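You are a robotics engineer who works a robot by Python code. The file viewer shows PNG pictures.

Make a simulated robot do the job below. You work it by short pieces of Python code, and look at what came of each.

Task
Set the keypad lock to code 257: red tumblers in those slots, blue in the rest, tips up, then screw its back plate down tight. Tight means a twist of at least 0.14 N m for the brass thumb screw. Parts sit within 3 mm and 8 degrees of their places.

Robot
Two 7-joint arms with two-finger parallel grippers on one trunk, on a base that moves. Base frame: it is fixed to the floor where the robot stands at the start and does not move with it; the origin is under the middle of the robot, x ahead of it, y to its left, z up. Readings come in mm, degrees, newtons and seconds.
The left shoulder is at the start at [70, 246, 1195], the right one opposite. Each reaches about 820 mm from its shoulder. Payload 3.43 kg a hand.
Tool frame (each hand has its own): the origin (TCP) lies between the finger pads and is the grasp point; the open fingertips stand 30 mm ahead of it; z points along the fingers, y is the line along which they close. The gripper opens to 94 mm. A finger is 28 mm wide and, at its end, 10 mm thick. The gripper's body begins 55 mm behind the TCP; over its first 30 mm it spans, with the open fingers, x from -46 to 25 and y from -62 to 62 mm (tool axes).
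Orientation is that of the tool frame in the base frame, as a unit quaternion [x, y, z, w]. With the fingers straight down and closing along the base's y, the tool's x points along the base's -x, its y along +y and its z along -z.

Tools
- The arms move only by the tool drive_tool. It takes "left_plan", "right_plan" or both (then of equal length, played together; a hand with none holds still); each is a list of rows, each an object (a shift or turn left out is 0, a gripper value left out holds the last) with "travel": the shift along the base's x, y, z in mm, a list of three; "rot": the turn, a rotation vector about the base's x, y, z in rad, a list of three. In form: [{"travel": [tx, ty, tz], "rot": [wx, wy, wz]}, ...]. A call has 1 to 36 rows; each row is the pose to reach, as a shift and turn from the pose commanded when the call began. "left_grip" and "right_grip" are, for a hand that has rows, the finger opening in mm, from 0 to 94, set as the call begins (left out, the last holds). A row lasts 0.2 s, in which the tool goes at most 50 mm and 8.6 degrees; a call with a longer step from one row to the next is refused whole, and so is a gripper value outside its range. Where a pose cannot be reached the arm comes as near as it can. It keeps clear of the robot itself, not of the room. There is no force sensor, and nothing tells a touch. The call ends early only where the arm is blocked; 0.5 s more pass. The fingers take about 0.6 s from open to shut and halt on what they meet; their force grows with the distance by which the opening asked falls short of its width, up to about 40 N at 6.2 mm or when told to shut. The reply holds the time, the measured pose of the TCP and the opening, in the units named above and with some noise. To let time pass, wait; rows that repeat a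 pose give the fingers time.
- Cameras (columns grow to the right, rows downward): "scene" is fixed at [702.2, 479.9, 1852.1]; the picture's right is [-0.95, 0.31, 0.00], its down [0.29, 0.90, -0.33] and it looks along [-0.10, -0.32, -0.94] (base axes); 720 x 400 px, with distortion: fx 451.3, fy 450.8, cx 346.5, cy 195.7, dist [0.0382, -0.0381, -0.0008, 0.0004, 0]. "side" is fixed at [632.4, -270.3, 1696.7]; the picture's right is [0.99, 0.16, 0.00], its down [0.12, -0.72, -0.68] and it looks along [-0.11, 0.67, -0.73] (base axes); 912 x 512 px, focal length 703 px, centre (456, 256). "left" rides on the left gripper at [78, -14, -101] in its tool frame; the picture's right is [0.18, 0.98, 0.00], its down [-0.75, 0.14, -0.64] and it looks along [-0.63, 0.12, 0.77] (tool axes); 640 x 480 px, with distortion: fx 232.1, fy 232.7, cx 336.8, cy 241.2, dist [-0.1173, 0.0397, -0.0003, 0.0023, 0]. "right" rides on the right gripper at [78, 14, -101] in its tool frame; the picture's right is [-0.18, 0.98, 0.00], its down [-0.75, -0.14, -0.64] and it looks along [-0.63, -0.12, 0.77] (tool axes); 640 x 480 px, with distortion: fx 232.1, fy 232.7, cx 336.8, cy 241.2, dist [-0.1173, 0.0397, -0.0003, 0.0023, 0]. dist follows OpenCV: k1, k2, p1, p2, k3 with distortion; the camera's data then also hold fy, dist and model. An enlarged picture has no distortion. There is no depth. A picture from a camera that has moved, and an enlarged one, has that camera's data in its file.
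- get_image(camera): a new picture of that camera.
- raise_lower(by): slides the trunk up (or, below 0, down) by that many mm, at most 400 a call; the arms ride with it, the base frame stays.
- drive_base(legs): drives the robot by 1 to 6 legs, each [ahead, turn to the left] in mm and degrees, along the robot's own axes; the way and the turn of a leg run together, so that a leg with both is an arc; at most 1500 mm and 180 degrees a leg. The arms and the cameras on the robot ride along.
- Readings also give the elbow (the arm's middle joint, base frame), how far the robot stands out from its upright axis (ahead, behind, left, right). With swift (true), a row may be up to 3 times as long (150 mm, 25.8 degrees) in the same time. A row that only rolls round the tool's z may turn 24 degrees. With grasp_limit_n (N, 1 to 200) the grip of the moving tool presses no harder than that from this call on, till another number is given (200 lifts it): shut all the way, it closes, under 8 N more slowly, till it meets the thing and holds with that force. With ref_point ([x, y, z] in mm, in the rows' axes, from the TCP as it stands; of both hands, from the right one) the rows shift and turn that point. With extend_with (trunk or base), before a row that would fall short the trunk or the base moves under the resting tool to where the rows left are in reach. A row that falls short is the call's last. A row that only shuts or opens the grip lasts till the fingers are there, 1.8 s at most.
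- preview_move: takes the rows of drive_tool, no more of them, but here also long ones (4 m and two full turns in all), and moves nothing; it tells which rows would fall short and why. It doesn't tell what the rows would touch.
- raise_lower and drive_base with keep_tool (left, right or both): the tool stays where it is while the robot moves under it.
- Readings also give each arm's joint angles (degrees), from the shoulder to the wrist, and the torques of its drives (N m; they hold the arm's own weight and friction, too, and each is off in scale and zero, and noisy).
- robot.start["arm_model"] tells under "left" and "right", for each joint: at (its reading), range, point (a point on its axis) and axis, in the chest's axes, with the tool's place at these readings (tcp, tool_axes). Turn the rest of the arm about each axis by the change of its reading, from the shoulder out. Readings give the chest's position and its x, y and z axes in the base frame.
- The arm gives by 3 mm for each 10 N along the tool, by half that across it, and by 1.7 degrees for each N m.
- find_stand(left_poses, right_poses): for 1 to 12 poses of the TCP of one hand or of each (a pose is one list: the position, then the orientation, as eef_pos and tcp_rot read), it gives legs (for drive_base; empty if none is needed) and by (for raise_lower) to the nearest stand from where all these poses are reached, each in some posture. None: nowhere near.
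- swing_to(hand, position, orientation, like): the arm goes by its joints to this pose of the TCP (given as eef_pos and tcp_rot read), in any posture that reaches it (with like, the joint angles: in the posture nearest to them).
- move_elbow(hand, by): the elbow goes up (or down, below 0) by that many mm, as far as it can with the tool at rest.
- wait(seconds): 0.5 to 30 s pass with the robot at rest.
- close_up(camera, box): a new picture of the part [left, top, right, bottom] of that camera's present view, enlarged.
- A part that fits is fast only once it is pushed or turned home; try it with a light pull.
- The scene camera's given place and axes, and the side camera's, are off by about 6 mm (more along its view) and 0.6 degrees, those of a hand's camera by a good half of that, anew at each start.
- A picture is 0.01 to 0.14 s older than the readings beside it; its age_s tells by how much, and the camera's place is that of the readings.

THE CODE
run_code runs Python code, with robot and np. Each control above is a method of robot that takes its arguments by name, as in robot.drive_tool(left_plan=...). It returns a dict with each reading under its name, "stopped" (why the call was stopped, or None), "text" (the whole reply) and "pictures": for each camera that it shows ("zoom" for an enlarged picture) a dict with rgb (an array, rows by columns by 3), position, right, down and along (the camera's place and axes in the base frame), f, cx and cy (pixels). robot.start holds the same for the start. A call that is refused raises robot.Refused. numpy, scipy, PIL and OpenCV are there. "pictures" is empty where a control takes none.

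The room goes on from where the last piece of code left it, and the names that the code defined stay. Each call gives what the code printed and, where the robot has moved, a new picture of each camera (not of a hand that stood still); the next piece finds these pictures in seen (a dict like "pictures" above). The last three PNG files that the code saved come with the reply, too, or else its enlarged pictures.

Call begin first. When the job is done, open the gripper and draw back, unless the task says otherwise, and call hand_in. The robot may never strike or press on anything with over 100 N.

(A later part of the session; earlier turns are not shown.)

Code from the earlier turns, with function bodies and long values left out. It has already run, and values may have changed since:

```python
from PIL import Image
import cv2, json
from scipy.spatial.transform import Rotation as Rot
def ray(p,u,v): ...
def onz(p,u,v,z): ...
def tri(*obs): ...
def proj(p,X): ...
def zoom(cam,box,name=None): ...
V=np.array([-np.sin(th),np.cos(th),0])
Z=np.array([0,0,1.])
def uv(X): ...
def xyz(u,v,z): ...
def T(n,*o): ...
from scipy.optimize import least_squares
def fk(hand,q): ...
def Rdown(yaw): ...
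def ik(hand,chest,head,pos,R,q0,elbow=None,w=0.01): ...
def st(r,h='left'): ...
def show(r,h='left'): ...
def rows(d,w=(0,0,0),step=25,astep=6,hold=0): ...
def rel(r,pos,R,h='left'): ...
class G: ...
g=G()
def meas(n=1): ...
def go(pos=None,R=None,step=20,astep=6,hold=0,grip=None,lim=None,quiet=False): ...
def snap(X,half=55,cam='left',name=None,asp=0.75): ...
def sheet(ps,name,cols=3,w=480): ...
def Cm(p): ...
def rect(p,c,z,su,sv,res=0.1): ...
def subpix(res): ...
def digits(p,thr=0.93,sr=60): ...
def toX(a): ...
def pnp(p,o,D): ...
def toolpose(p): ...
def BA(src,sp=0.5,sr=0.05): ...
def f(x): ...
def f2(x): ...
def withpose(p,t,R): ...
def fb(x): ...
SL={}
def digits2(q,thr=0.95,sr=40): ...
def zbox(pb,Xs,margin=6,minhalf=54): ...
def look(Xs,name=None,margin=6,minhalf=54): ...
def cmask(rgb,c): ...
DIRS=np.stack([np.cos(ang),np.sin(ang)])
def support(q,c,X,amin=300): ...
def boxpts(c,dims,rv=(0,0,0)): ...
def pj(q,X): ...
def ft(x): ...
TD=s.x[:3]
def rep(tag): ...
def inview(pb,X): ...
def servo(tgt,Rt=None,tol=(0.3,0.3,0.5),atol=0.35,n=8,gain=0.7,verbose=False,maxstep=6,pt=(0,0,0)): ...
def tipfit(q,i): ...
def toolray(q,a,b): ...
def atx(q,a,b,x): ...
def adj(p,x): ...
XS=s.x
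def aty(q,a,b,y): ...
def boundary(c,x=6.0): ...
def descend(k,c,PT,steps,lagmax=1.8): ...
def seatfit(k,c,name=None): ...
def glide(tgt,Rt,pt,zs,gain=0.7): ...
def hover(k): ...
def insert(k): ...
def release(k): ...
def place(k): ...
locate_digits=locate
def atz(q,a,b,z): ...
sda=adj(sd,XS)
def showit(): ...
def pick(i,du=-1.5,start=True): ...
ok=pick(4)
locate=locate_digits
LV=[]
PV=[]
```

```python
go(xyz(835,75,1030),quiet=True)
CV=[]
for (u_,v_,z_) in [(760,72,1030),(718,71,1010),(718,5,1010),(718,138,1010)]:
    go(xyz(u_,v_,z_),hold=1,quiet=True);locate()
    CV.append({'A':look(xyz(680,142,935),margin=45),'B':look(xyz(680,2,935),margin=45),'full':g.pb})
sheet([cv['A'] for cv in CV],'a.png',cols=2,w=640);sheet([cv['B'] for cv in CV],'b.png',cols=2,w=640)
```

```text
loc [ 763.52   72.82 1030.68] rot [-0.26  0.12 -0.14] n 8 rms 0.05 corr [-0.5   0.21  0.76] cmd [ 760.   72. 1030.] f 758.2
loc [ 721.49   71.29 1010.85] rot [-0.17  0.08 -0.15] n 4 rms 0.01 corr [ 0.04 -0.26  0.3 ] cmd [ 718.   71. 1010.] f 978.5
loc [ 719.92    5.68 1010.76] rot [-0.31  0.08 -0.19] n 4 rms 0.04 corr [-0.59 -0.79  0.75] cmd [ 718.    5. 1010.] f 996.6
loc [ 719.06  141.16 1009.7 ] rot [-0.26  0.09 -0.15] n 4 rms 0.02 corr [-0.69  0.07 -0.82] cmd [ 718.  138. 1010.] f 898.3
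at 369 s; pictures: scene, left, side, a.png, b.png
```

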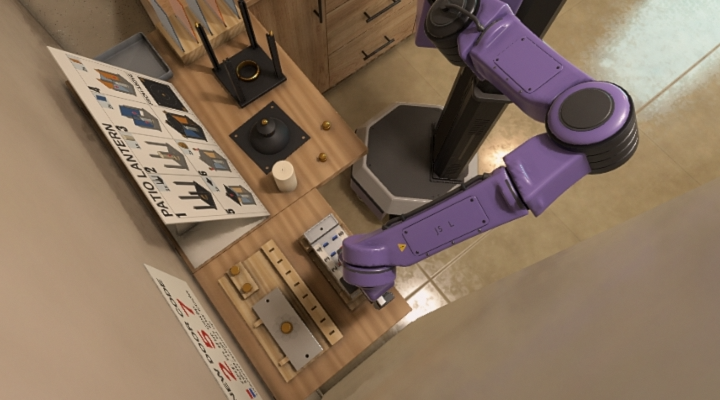

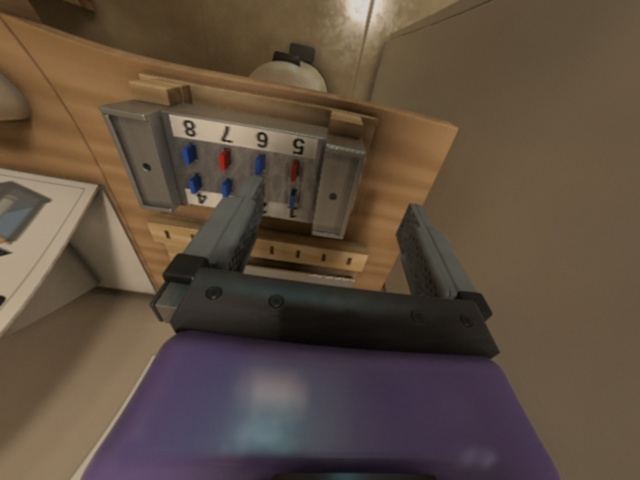

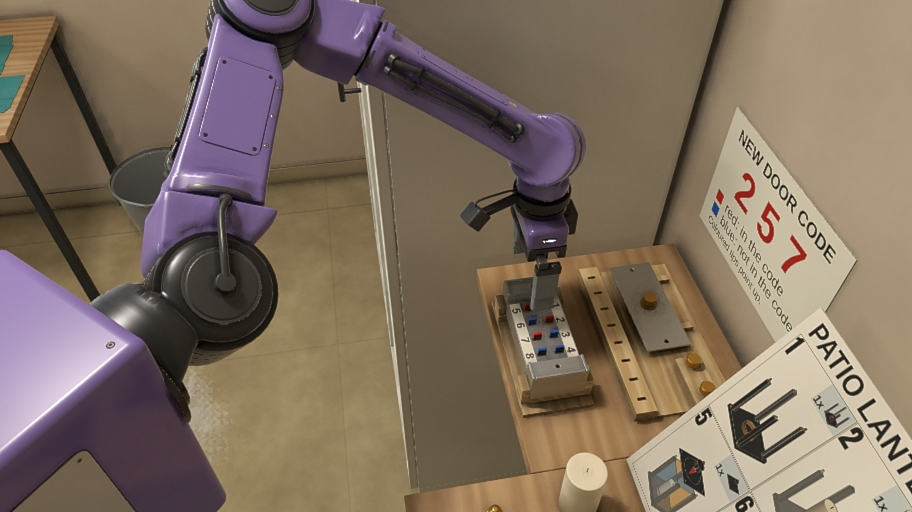

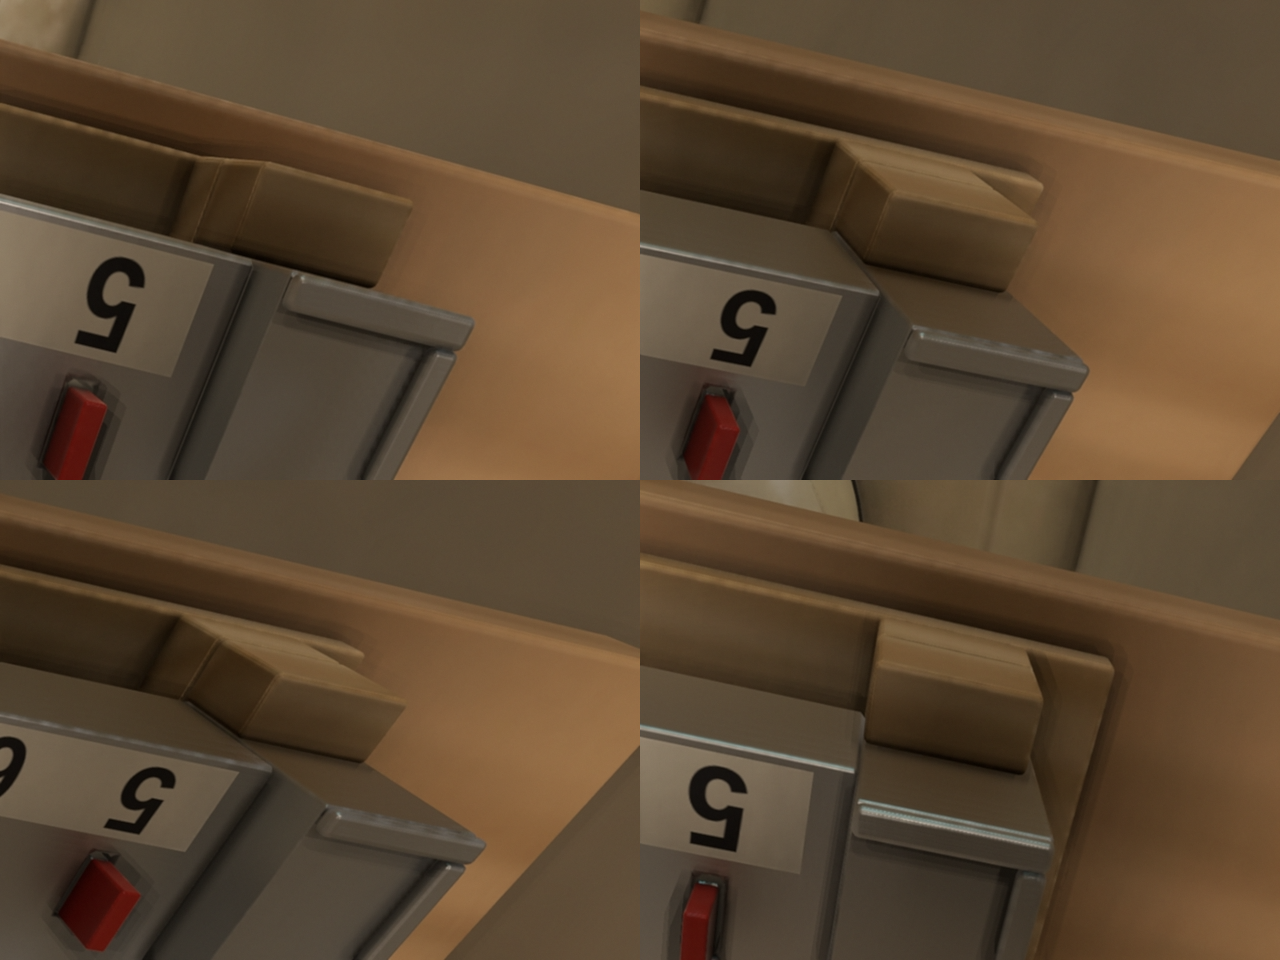

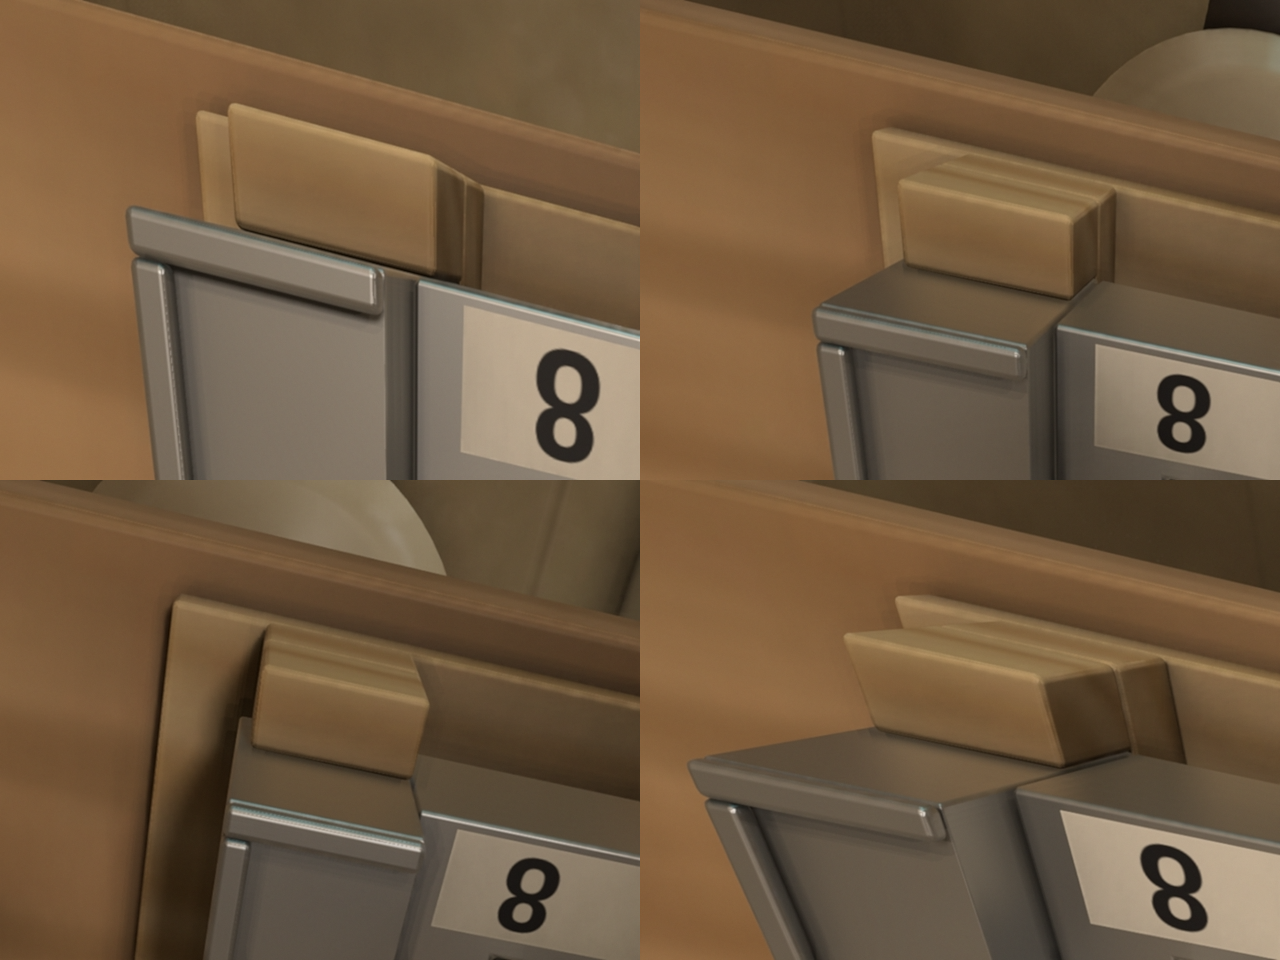

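```python
LM={}
for n,k,px in [('Ao','A',[(411,201),(395,221),(405,223),(401,221)]),('Ai','A',[(266,163),(249,193),(277,193),(231,186)]),('Bo','B',[(230,103),(258,181),(264,182),(205,155)]),('Bi','B',[(433,155),(432,219),(428,225),(402,198)]),
  ('rA','A',[(473,321),(448,368),(485,365),(411,364)]),('rB','B',[(128,208),(175,312),(231,324),(49,285)])]:
    LM[n]=uv(T(n,*[(cv[k],*p) for cv,p in zip(CV,px)]))
def feat(rgb):
    a=cv2.GaussianBlur(np.log(rgb.astype(np.float32)+12),(0,0),1.2)
    return a-cv2.GaussianBlur(a,(0,0),12)
zb=np.mean([LM[k][2] for k in ('Ao','Ai','Bo','Bi')]);zr=(LM['rA'][2]+LM['rB'][2])/2
PATCH=[]
for cv in CV[1:]:
    for k,c,su,sv in [('A',[LM['Ao'][0]+5.5,(LM['Ao'][1]+LM['Ai'][1])/2,zb],7,13.5),('B',[LM['Bo'][0]+5.5,(LM['Bo'][1]+LM['Bi'][1])/2,zb],7,13.5),
                      ('A',[LM['rA'][0]+0.5,LM['rA'][1]-2,zr],2.8,5),('B',[LM['rB'][0]+0.5,LM['rB'][1]+2,zr],2.8,5)]:
        big=rect(cv[k],c[:2],c[2],su+4,sv+4,0.1)
        PATCH.append(dict(cam=cv[k]['position'],c=np.array(c),su=su,sv=sv,tp=feat(big)[40:-40,40:-40].copy(),k=k,rgb=big))
def locate_patch(verbose=True):
    pb=robot.get_image(camera='left')['pictures']['left'];t,R=toolpose(pb);g.t,g.Rt=t,R;g.pb=withpose(pb,t,R)
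    dmin=min(np.linalg.norm(p['cam']-g.pb['position']) for p in PATCH)
    use=[p for p in PATCH if np.linalg.norm(p['cam']-g.pb['position'])<dmin+1e-3]
    qs={'A':look(xyz(680,142,945),margin=40),'B':look(xyz(680,2,945),margin=40)};ob=[]
    for p in use:
        q=qs[p['k']];m=feat(rect(q,p['c'][:2],p['c'][2],p['su']+4,p['sv']+4,0.1))
        a,b,s_=subpix(cv2.matchTemplate(m,p['tp'],cv2.TM_CCOEFF_NORMED))
        if s_>0.6: ob.append((q,toX(p['c']),pj(q,toX(p['c']+[(a-40)*.1,-(b-40)*.1,0])[None])[0],s_))
    if len(ob)<3: g.ok=False;print('patch loc failed',len(ob));return t,R
    def f(y):
        Rr=Rot.from_rotvec(np.radians(y[3:])).as_matrix()@R
        return np.r_[np.concatenate([pj(withpose(q,t+y[:3],Rr),X[None])[0]-px for q,X,px,_ in ob])/0.7,y[:3]/0.8,y[3:]/0.05]
    s=least_squares(f,np.zeros(6),loss='soft_l1');y=s.x
    t1,R1=t+y[:3],Rot.from_rotvec(np.radians(y[3:])).as_matrix()@R
    g.t,g.Rt=t1,R1;g.pb=withpose(pb,t1,R1);g.ok=True
    if verbose: print('ploc',uv(t1),'rot',uv(Rot.from_matrix(R1@Rdown(0).T).as_rotvec(degrees=True)),'scores',[round(o[3],2) for o in ob],'res',np.abs(s.fun[:-6]).max().round(1),'corr',uv(y[:3]))
    return t1,R1
for tgt in [(718,138,1022),(718,138,1000),(718,71,1000),(718,71,1020),(718,5,1020),(718,5,1000)]:
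    go(xyz(*tgt),hold=1,quiet=True);locate_digits();locate_patch()
go(g.p+[0,0,30],quiet=True)
sheet([p['rgb'] for p in PATCH if p['su']>5],'a.png',cols=6,w=220)
```

```text
Ao [673.38 152.11 936.38] [0.24, 0.38, 0.17, 0.42]
Ai [673.39 128.28 937.31] [0.57, 0.13, 0.43, 0.43]
Bo [672.92  -7.59 936.27] [0.11, 0.25, 0.34, 0.18]
Bi [673.07  16.01 936.55] [0.48, 0.12, 0.34, 0.23]
rA [684.26 153.97 964.18] [0.17, 0.07, 0.19, 0.29]
rB [684.08  -9.22 964.17] [0.1, 0.21, 0.46, 0.25]
loc [ 719.02  139.95 1021.65] rot [-0.19  0.06 -0.15] n 4 rms 0.01 corr [-0.13 -0.37  0.57] cmd [ 718.  138. 1022.] f 937.1
ploc [ 719.04  139.89 1021.51] rot [-0.19  0.05 -0.16] scores [0.98, 0.99, 0.97, 0.84] res 1.2 corr [-0.12 -0.42  0.43]
loc [719.79 140.12 999.86] rot [-0.22  0.04 -0.15] n 4 rms 0.02 corr [-0.65  0.05 -0.44] cmd [ 718.  138. 1000.] f 862.4
ploc [ 719.69  140.16 1000.18] rot [-0.2   0.03 -0.16] scores [0.97, 0.99, 0.93, 0.89] res 1.6 corr [-0.74  0.09 -0.12]
loc [ 718.7    72.57 1000.17] rot [-0.04  0.07 -0.1 ] n 4 rms 0.02 corr [-0.42 -1.21  0.66] cmd [ 718.   71. 1000.] f 968.4
ploc [ 718.71   72.54 1000.14] rot [-0.03  0.08 -0.08] scores [0.98, 0.99, 0.94, 0.96] res 0.6 corr [-0.41 -1.24  0.63]
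loc [ 718.97   72.78 1019.34] rot [-0.22  0.14 -0.15] n 4 rms 0.01 corr [-1.27  0.31 -0.03] cmd [ 718.   71. 1020.] f 1005.8
ploc [ 718.99   72.82 1019.24] rot [-0.23  0.13 -0.13] scores [0.98, 0.99, 0.95, 0.98] res 0.3 corr [-1.25  0.35 -0.13]
loc [ 718.91    6.47 1021.  ] rot [-0.1   0.13 -0.11] n 4 rms 0.01 corr [0.13 0.49 0.2 ] cmd [ 718.    5. 1020.] f 1060.6
ploc [ 718.93    6.39 1020.95] rot [-0.11  0.13 -0.1 ] scores [0.98, 0.99, 0.97, 0.99] res 0.7 corr [0.15 0.41 0.15]
loc [ 720.05    6.56 1000.38] rot [-0.16  0.05 -0.12] n 4 rms 0.02 corr [-0.81 -1.32  0.18] cmd [ 718.    5. 1000.] f 955.2
ploc [ 720.03    6.43 1000.37] rot [-0.17  0.06 -0.11] scores [0.98, 0.98, 0.96, 0.99] res 1.2 corr [-0.83 -1.44  0.17]
at 376 s; pictures: scene, left, side, a.png
```

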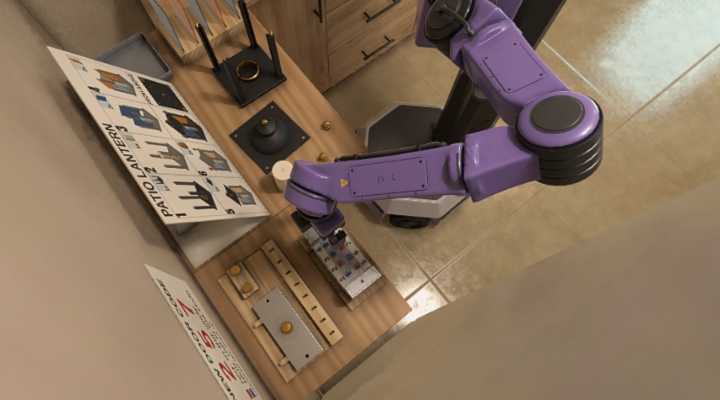

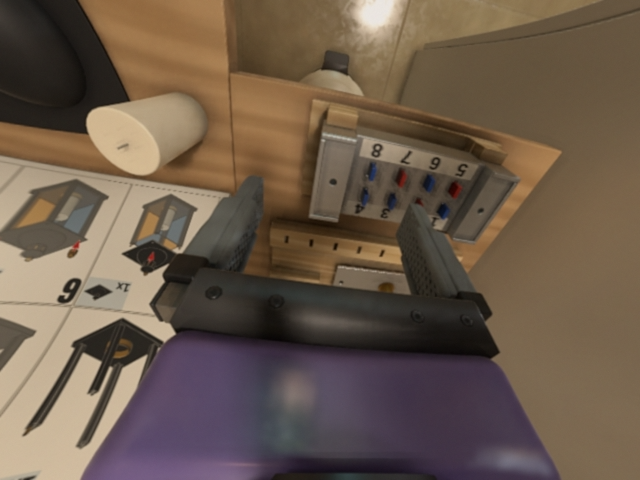

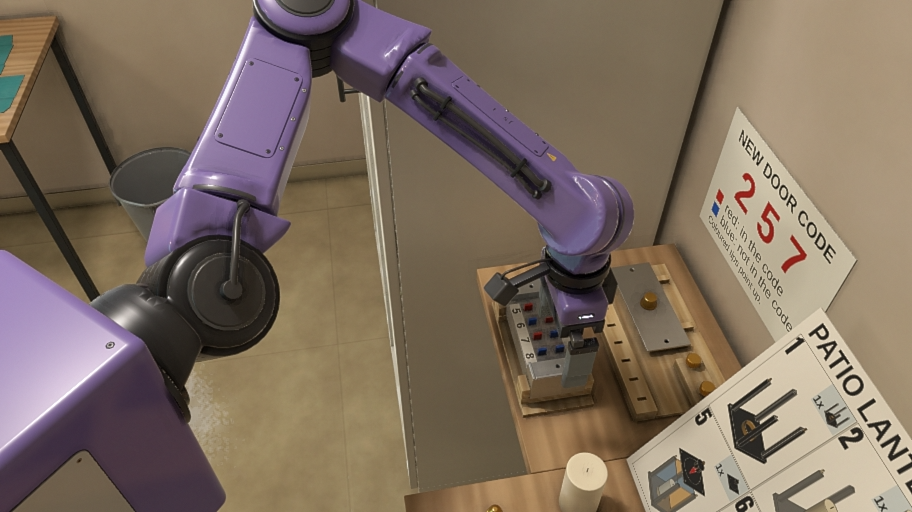

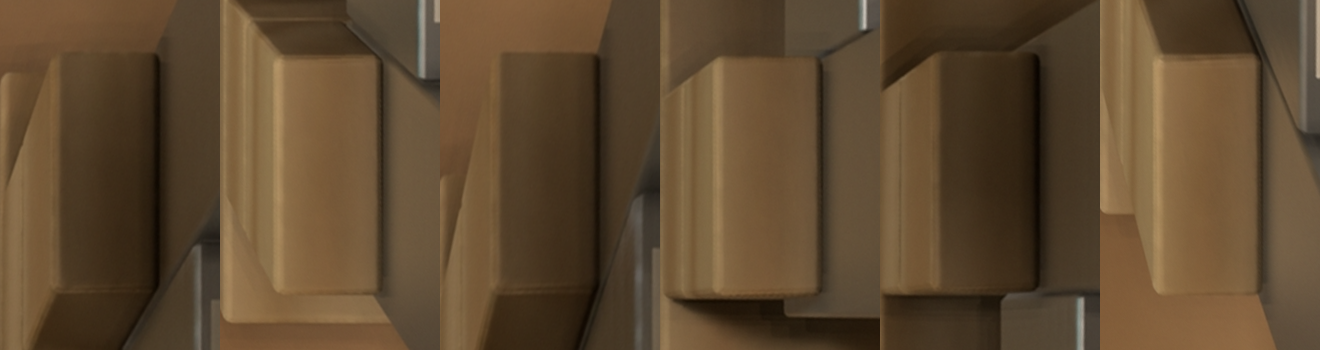

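```python
def onv(p,a,b,v):
    o,d=ray(p,a,b);return uv(o+d*(v-o@V)/(d@V))
print('wrist bulge',onv(sda,633,205,6),onv(sda,633,205,-14),'box',onv(sda,617,275,6))
def findcircle(q,c,r,sr=3.0,res=0.1):
    half=r+sr+2;m=cv2.GaussianBlur(np.log(rect(q,c[:2],c[2],half,half,res).astype(np.float32).mean(-1)+15),(0,0),1.0)
    gx=cv2.Sobel(m,cv2.CV_32F,1,0);gy=cv2.Sobel(m,cv2.CV_32F,0,1);mag=np.hypot(gx,gy)+0.06
    a=np.radians(np.arange(0,360,5));n_=int(sr/res);off=np.arange(-n_,n_+1);cx_=half/res
    X=(cx_+off[None,:,None]+r/res*np.cos(a)+0*off[:,None,None]).astype(np.float32).reshape(-1,len(a));Y=(cx_+off[:,None,None]+r/res*np.sin(a)+0*off[None,:,None]).astype(np.float32).reshape(-1,len(a))
    sc_=np.abs(cv2.remap(gx/np.sqrt(mag),X,Y,cv2.INTER_LINEAR)*np.cos(a)+cv2.remap(gy/np.sqrt(mag),X,Y,cv2.INTER_LINEAR)*np.sin(a))
    sc_=np.minimum(sc_,0.45).mean(1).reshape(len(off),len(off)).astype(np.float32)
    x,y,s_=subpix(sc_);return np.array([c[0]+(x-n_)*res,c[1]-(y-n_)*res,c[2]]),s_
for r_ in (3.2,3.35,3.5,3.65):
    print(r_,findcircle(PV[0]['A'],[889.5,181.5,916],r_),findcircle(PV[0]['B'],[890.5,47.5,916],r_),findcircle(PV[2]['B'],[890.5,47.5,916],r_))
def rawloc():
    pb=robot.get_image(camera='left')['pictures']['left'];t,R=toolpose(pb);t=(t+st(g.r)[0])/2;g.t,g.Rt=t,R;g.pb=withpose(pb,t,R);return t,R
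go(xyz(800,100,1030),grip=36,quiet=True);go(xyz(888,113,1010),quiet=True);go(xyz(888,113,975),hold=1);rawloc()
qa,qb,qk=look(xyz(889.5,181.5,916)),look(xyz(890.5,47.5,916)),look(xyz(890,114.5,925))
print(findcircle(qa,[889.5,181.5,916],3.4),findcircle(qb,[890.5,47.5,916],3.4),uv(g.t))
sheet([qb,qk,qa],'a.png',cols=3,w=560)
```

```text
wrist bulge [ 768.89    6.   1227.57] [ 757.78  -14.   1247.55] box [ 770.29    6.   1123.06]
3.2 (array([890.  , 181.74, 916.  ]), 0.3188648223876953) (array([890.93,  47.5 , 916.  ]), 0.34791895747184753) (array([891.1 ,  48.29, 916.  ]), 0.33767759799957275)
3.35 (array([889.8 , 182.17, 916.  ]), 0.33399033546447754) (array([891.37,  48.02, 916.  ]), 0.4259272515773773) (array([891.49,  47.81, 916.  ]), 0.3788928687572479)
3.5 (array([889.59, 182.16, 916.  ]), 0.34115299582481384) (array([891.28,  48.02, 916.  ]), 0.4338008165359497) (array([891.49,  47.92, 916.  ]), 0.41761359572410583)
3.65 (array([889.82, 182.47, 916.  ]), 0.33280572295188904) (array([891.11,  47.98, 916.  ]), 0.4355241060256958) (array([891.29,  47.92, 916.  ]), 0.42595601081848145)
left t 380.9 uvz [890.24 117.36 976.3 ] rot [-0.02 -0.11 -0.39] grip 35.9 q [44.5, 96.5, 114.3, 65.2, -51.2, -86.9, 36.1] elb [ 571.  150. 1254.] stop None
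(array([889.22, 182.75, 916.  ]), 0.393167644739151) (array([890.49,  47.99, 916.  ]), 0.41628140211105347) [890.03 116.92 975.72]
at 381 s; pictures: scene, left, side, a.png
```

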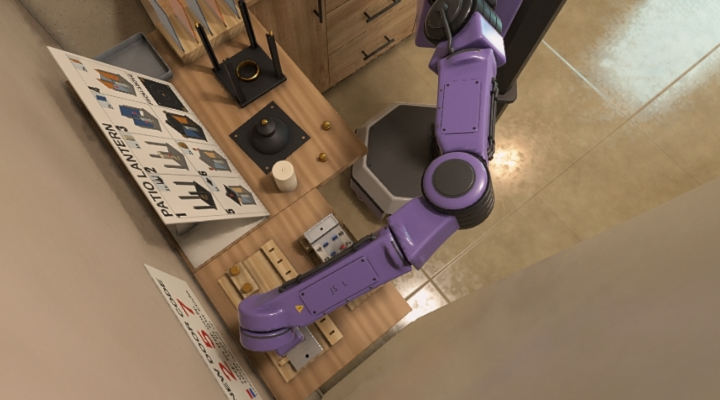

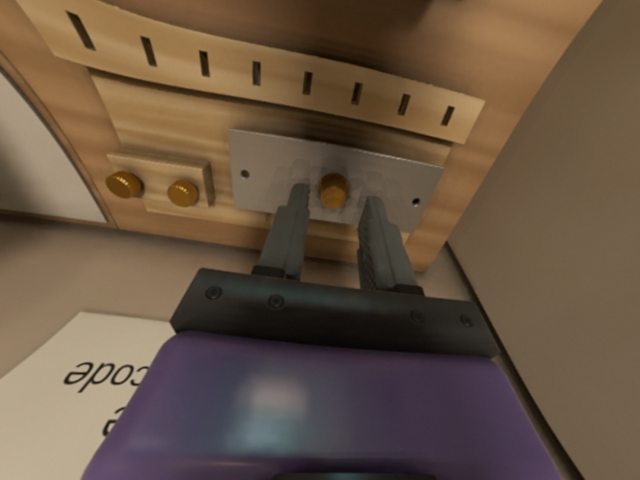

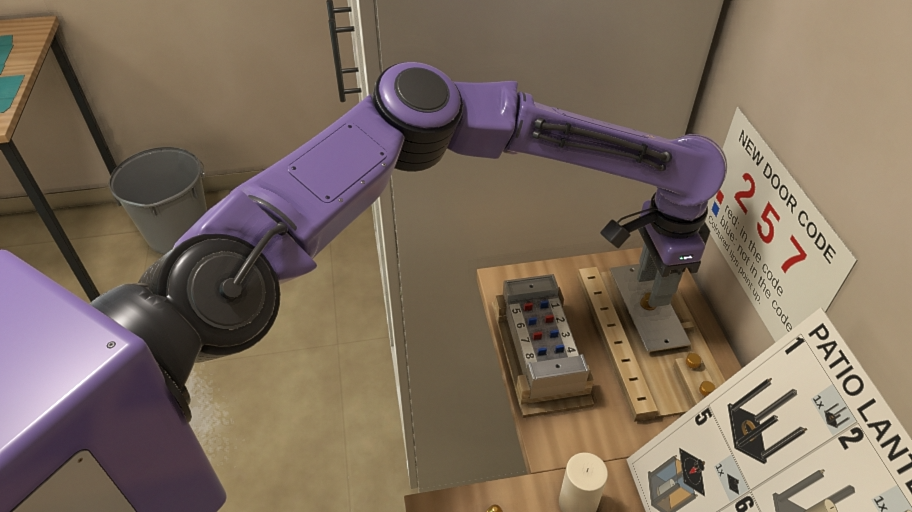

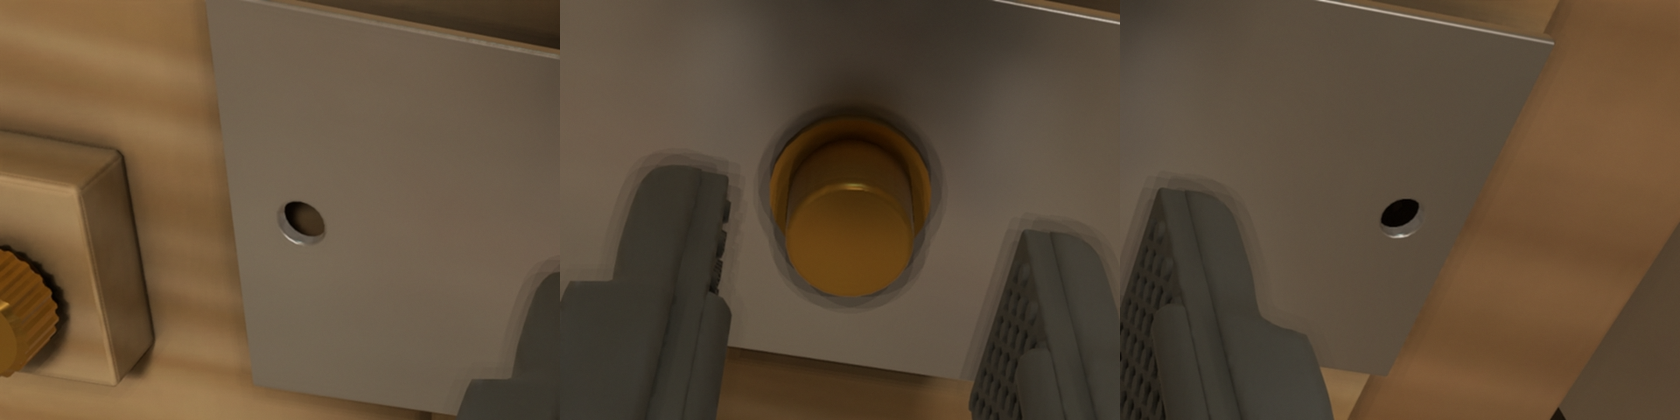

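```python
def plate_seen(cA,cB,n=None):
    """holes of the plate near cA,cB (uvz, in the frame of the present pose estimate); depth from their spacing"""
    qa,qb=look(toX(cA)),look(toX(cB));cA=np.array(cA,float);cB=np.array(cB,float)
    for it in range(2):
        a,sa=findcircle(qa,cA,3.5);b,sb=findcircle(qb,cB,3.5);o=uv(qa['position'])
        k=134.4/np.linalg.norm(a-b);cA=o+(a-o)*k;cB=o+(b-o)*k
    yaw=np.degrees(np.arctan2(-(cA-cB)[0],(cA-cB)[1]));g.qa,g.qb=qa,qb
    return cA,cB,yaw,min(sa,sb)
for ztip in (17,10,5.5,4):
    rawloc();a,b,yaw,s_=plate_seen([889.5,182.3,916],[890.7,48,916]);c=(a+b)/2
    e=c+[0,0,30+ztip]-uv(g.t);print('centre',c,'yaw',round(yaw,2),round(s_,2),'e',e)
    assert s_>0.3 and np.abs(e[:2]).max()<4
    e[:2]*=0.8;w=Rot.from_matrix(Rdown(0)@g.Rt.T).as_rotvec()
    go(g.p+toX(e),Rot.from_rotvec(w*0.5).as_matrix()@g.R,step=6,hold=1,quiet=True)
rawloc();a,b,yaw,s_=plate_seen([889.5,182.3,916],[890.7,48,916]);c=(a+b)/2;print(c-uv(g.t),yaw)
look(toX(c),'a.png');sp=snap(toX(c),half=76,cam='side',name='c.png')
```

```text
centre [889.79 115.65 916.63] yaw 0.5 0.37 e [ -0.24  -1.27 -12.1 ]
centre [889.82 114.67 916.58] yaw 0.61 0.38 e [ 0.68  1.98 -6.54]
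centre [890.27 115.75 916.08] yaw 0.5 0.38 e [-0.17  1.26 -4.41]
centre [890.41 114.72 916.82] yaw 0.54 0.38 e [-0.4  -0.22 -0.93]
[ -0.08   0.58 -34.67] 0.5647555970342302
at 384 s; pictures: scene, left, side, a.png, c.png
```

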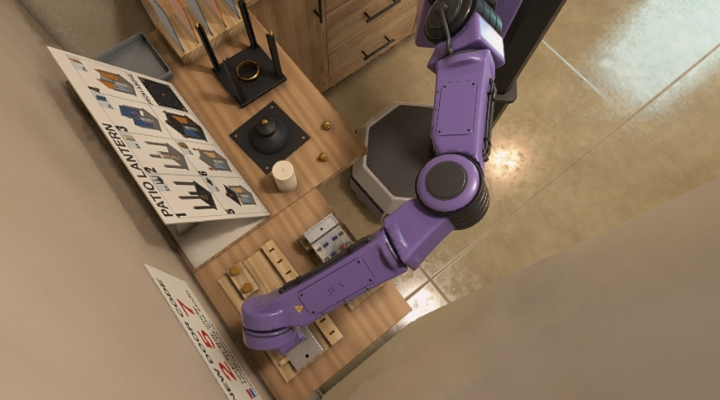

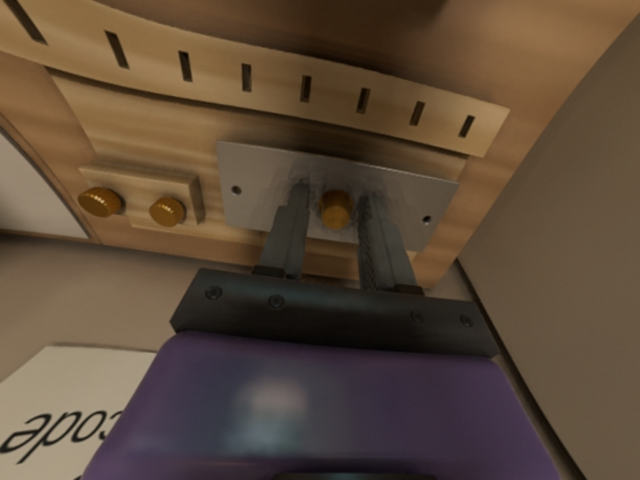

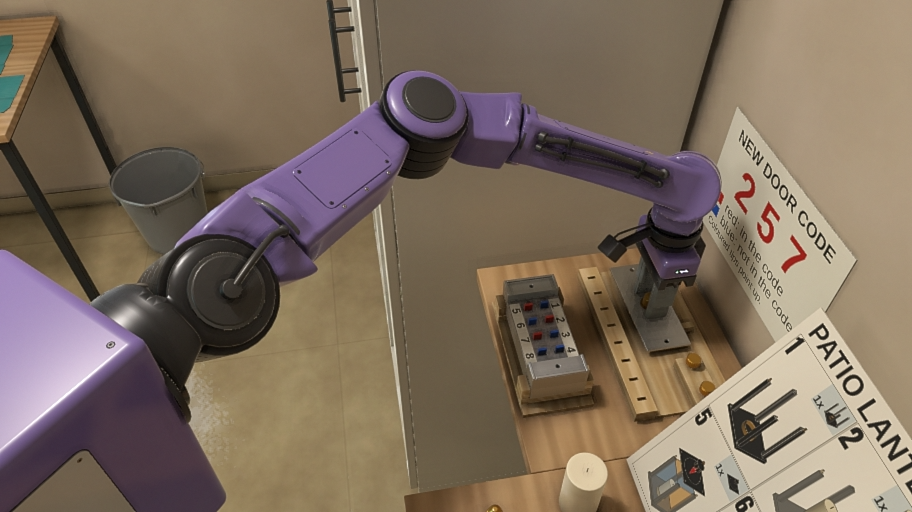

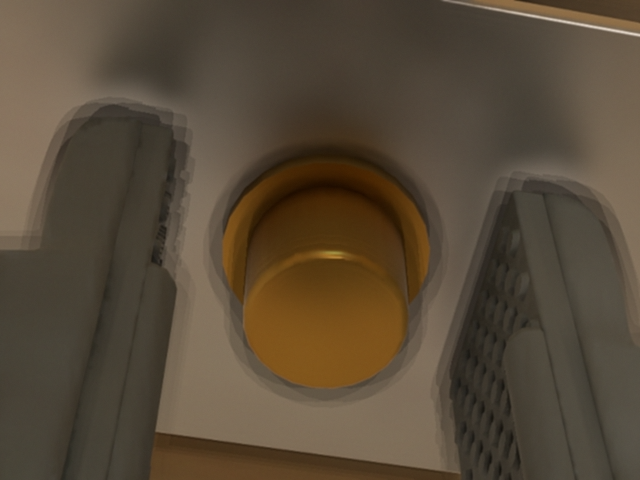

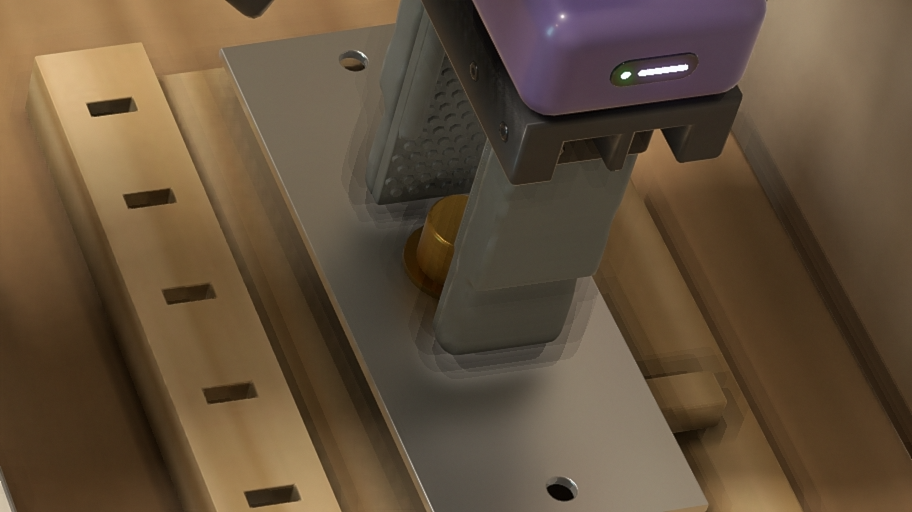

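```python
go(grip=0,lim=30,hold=6)
def plate_in_tool(zt=34.7):
    rawloc();a0=uv(g.t+g.Rt@np.array([0.6,67.6,zt]));b0=uv(g.t+g.Rt@np.array([-0.6,-66.8,zt]))
    a,b,yaw,s_=plate_seen(a0,b0);A_,B_=g.Rt.T@(toX(a)-g.t),g.Rt.T@(toX(b)-g.t);print('holes in tool',A_,B_,'score',round(s_,2));return A_,B_
plate_in_tool()
go(g.p+[0,0,10],step=3,hold=1);plate_in_tool()
go(g.p+[0,0,70],step=10,hold=1);PA,PB=plate_in_tool()
q=look(g.t+g.Rt@np.array([[a,b,34.7] for a in(-31,31) for b in(-77,77)]).T.T@np.eye(3) if 0 else g.t+np.array([[a,b,34.7] for a in(-31,31) for b in(-77,77)])@g.Rt.T)
def rect_tool(q,zt,sx,sy,res,cx=0,cy=0):
    xs=cx-np.arange(-sx,sx,res);ys=cy-np.arange(-sy,sy,res);xx,yy=np.meshgrid(xs,ys)
    px=pj(q,q['t']+np.c_[xx.ravel(),yy.ravel(),np.full(xx.size,zt)]@q['Rt'].T).astype(np.float32).reshape(*xx.shape,2)
    return cv2.remap(q['rgb'],px[...,0],px[...,1],cv2.INTER_CUBIC)
Image.fromarray(rect_tool(q,(PA[2]+PB[2])/2,40,85,0.15)).save('a.png')
```

```text
left t 386.5 uvz [889.3  114.41 952.  ] rot [ 0.    0.   -0.16] grip 16.9 q [44.1, 94.5, 111.8, 63.8, -51.9, -83.2, 34.4] elb [ 572.  146. 1249.] stop None
holes in tool [ 0.86 67.45 34.59] [ -0.57 -66.94  34.59] score 0.37
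left t 387.8 uvz [890.32 114.9  960.5 ] rot [ 0.11 -0.02 -0.16] grip 16.9 q [44.7, 95.6, 112.2, 64.8, -51.7, -84.5, 35.2] elb [ 569.  149. 1250.] stop None
holes in tool [ 0.66 67.2  35.2 ] [ -0.92 -67.19  35.2 ] score 0.29
left t 389.9 uvz [ 888.43  116.73 1031.1 ] rot [ 0.    0.   -0.16] grip 16.9 q [46.9, 99.6, 119.5, 67.6, -49.6, -96.4, 41.1] elb [ 560.  157. 1272.] stop None
holes in tool [ 0.64 67.26 35.25] [ -0.96 -67.13  35.25] score 0.33
at 390 s; pictures: scene, left, side, a.png
```

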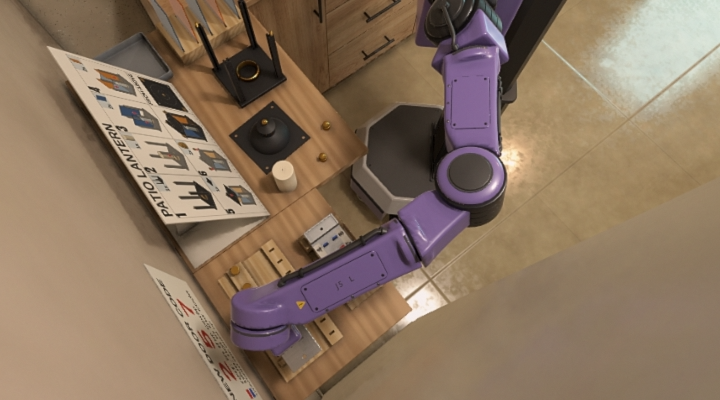

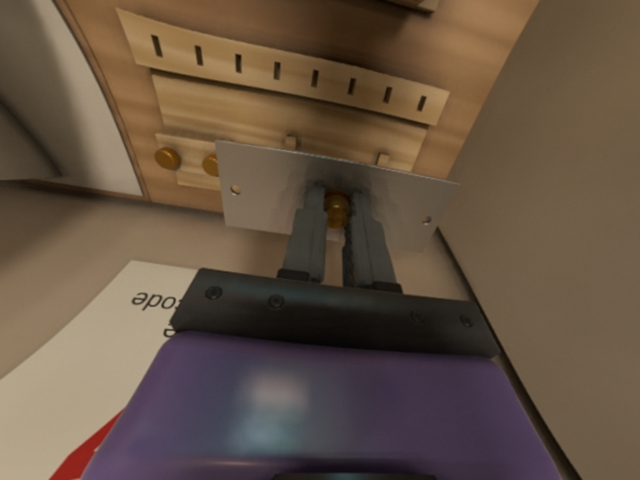

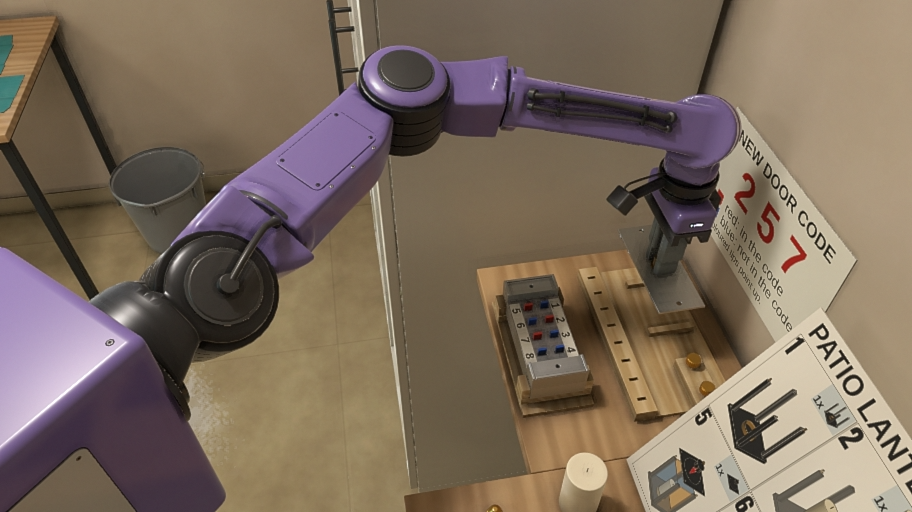

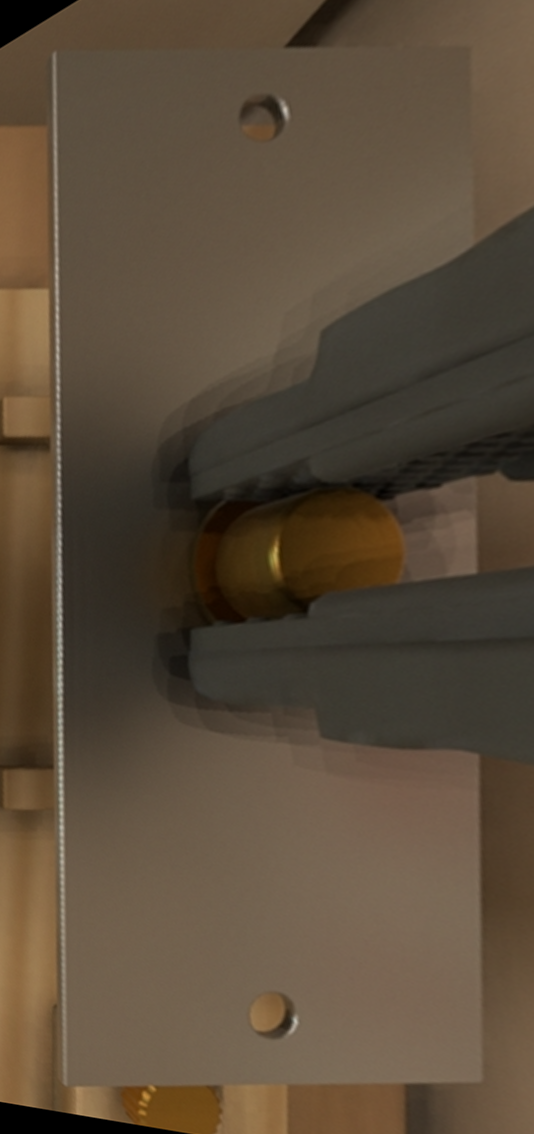

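```python
PP=np.array([-0.2,0.05,35.0]);RP=Rdown(-0.71);PC=np.array([720.1,72.3,964.5])
go(xyz(718,71,1035),Rot.from_rotvec(np.radians(-0.5)*Z).as_matrix()@g.R,step=15,hold=1)
locate=locate_patch
locate()
assert glide(PC,RP,PP,[988,980,975,971.5,969.5])
locate();print('plate centre err',uv(g.t+g.Rt@PP)-PC);plate_in_tool(35);locate(False)
qs=[look(xyz(700,145,964)),look(xyz(700,0,964)),look(xyz(740,145,964)),look(xyz(740,0,964))]
sheet([qs[1],qs[0],qs[3],qs[2]],'a.png',cols=2,w=640);sp=snap(xyz(720,40,964),half=90,cam='side',name='c.png')
```

```text
left t 392.8 uvz [ 719.25   72.78 1035.1 ] rot [-0.3   0.28 -0.74] grip 16.9 q [48.4, 131.5, 106.6, 116.9, -50.8, -75.7, 49.1] elb [ 440.  195. 1362.] stop None
ploc [ 719.21   73.59 1035.18] rot [-0.3   0.02 -0.58] scores [0.98, 0.99, 0.91, 0.98] res 0.4 corr [-0.98 -0.89  0.36]
ploc [ 719.22   72.09 1004.55] rot [ 0.12 -0.05 -0.64] scores [0.98, 0.99, 0.78, 0.95] res 1.0 corr [-0.18 -0.93 -0.18]
plate centre err [-0.65 -0.09  5.05]
holes in tool [ 0.75 67.27 34.97] [ -0.59 -67.12  34.97] score 0.44
at 397 s; pictures: scene, left, side, a.png, c.png
```

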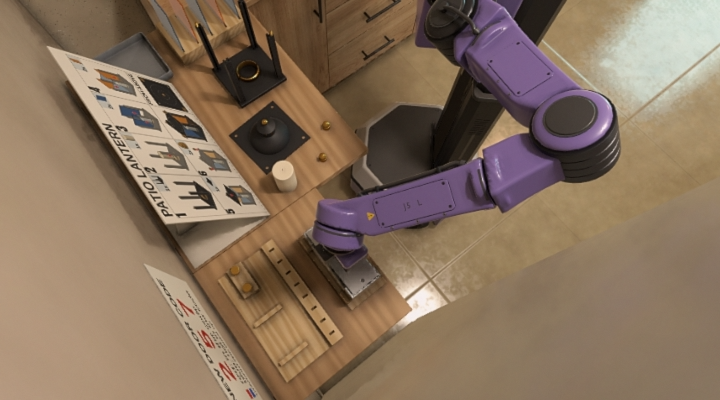

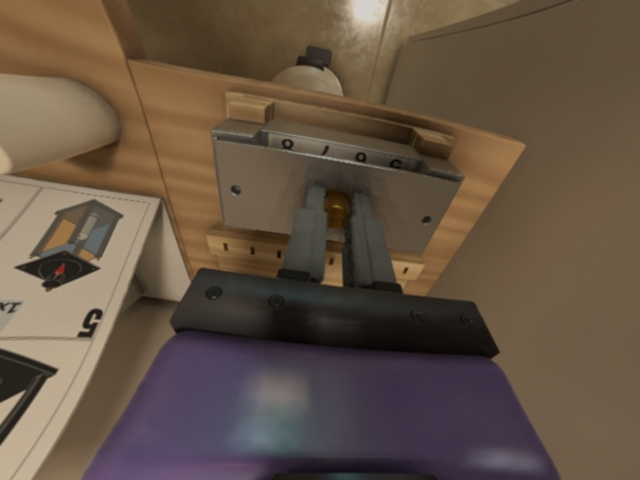

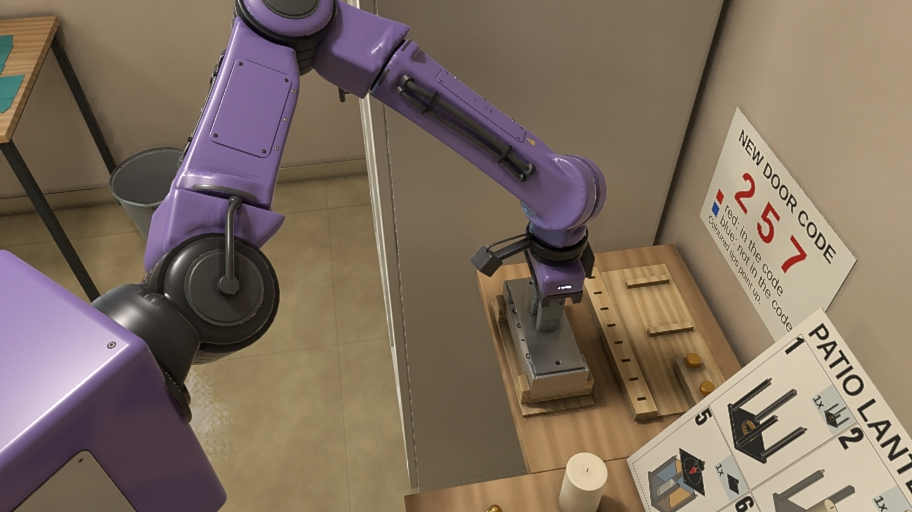

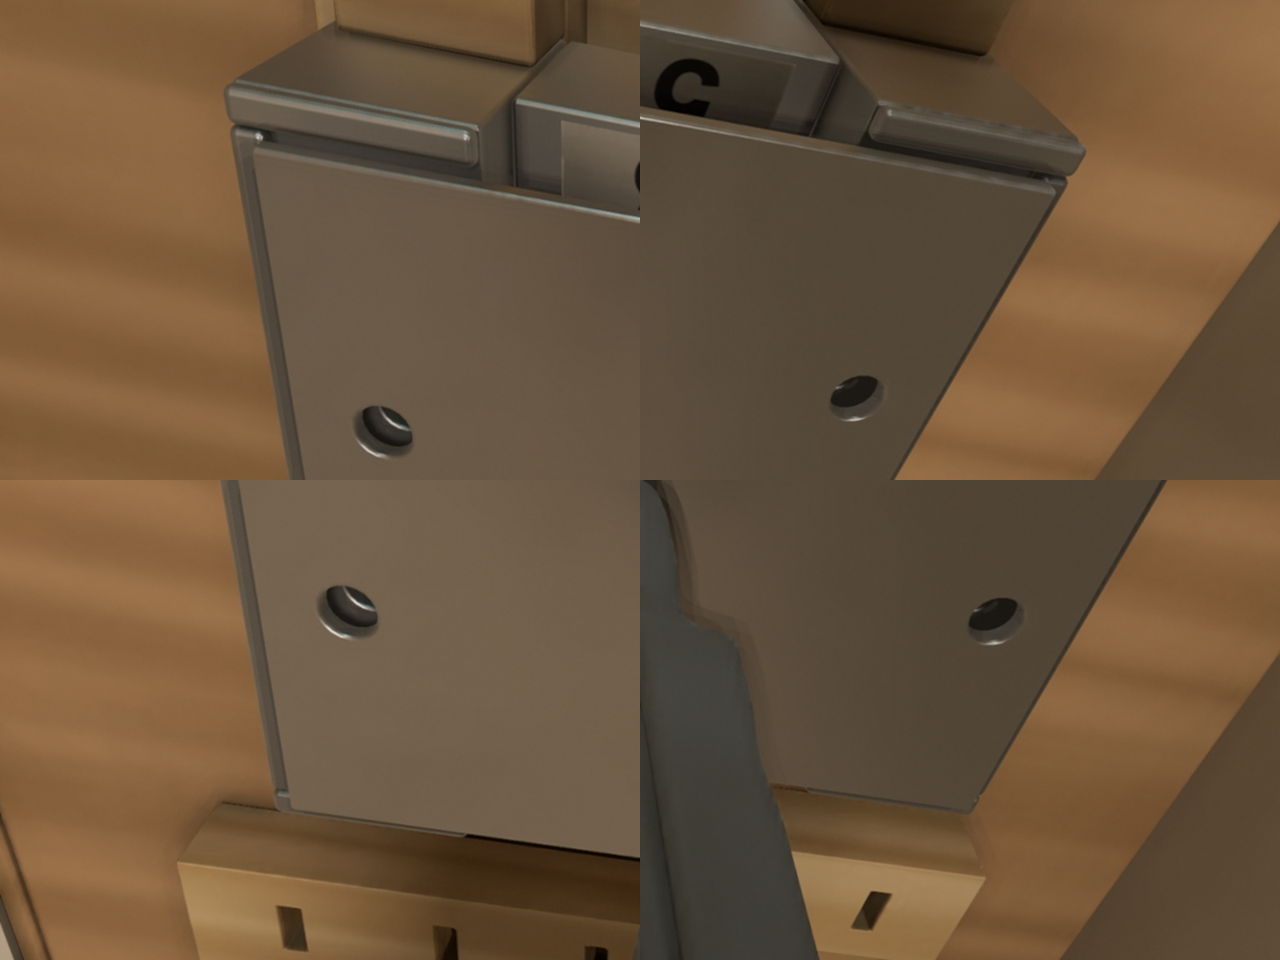

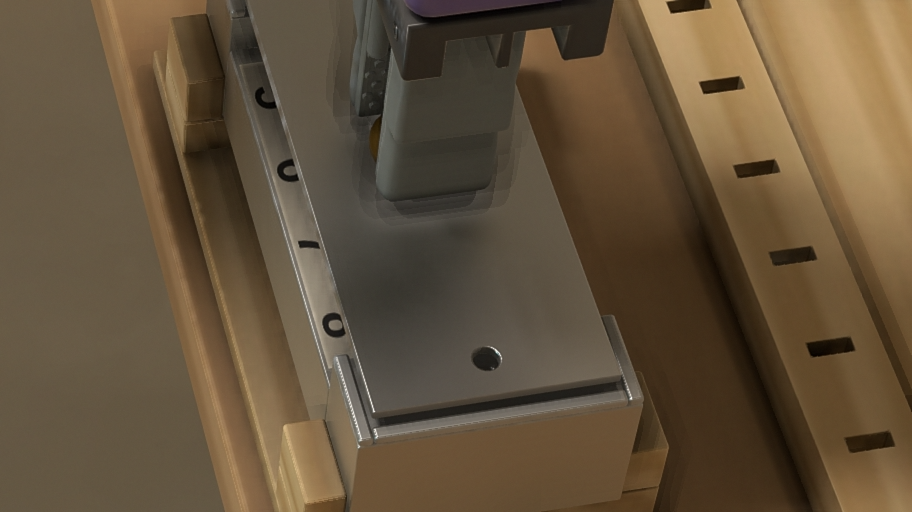

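```python
PP=np.array([0.0,0.05,35.0])
locate(False);lag0=(g.t-g.p)[2]
for j in range(9):
    e=uv(g.t+g.Rt@PP)-PC;d=np.clip(-0.6*e,-.5,.5);d[2]=-1.0
    go(g.p+toX(d),quiet=True,hold=1);locate(False)
    e=uv(g.t+g.Rt@PP)-PC;lag=(g.t-g.p)[2]-lag0;print(e,'lag',round(lag,2),uv(Rot.from_matrix(g.Rt@RP.T).as_rotvec(degrees=True)),g.ok)
    if lag>1.8 or not g.ok: break
plate_in_tool(35);locate(False)
qs=[look(xyz(700,145,964)),look(xyz(700,0,964)),look(xyz(740,145,964)),look(xyz(740,0,964))]
sheet([qs[1],qs[0],qs[3],qs[2]],'a.png',cols=2,w=640);sp=snap(xyz(720,40,964),half=90,cam='side',name='c.png')
```

```text
[-0.58  0.11  4.14] lag 0.09 [-0.02  0.04  0.07] True
[-0.29  0.36  3.12] lag 0.07 [ 0.   -0.13  0.08] True
[0.81 0.13 1.96] lag -0.09 [ 0.04 -0.06  0.11] True
[-0.11  0.13  0.77] lag -0.28 [ 0.01 -0.11  0.1 ] True
[ 0.18 -0.26  0.91] lag 0.86 [ 0.02 -0.12  0.11] True
[-0.26  0.16  0.16] lag 1.11 [-0.05 -0.07  0.09] True
[-0.45  0.13  0.12] lag 2.07 [ 0.   -0.12  0.11] True
holes in tool [ 0.74 67.3  35.02] [ -0.62 -67.09  35.02] score 0.44
at 401 s; pictures: scene, left, side, a.png, c.png
```

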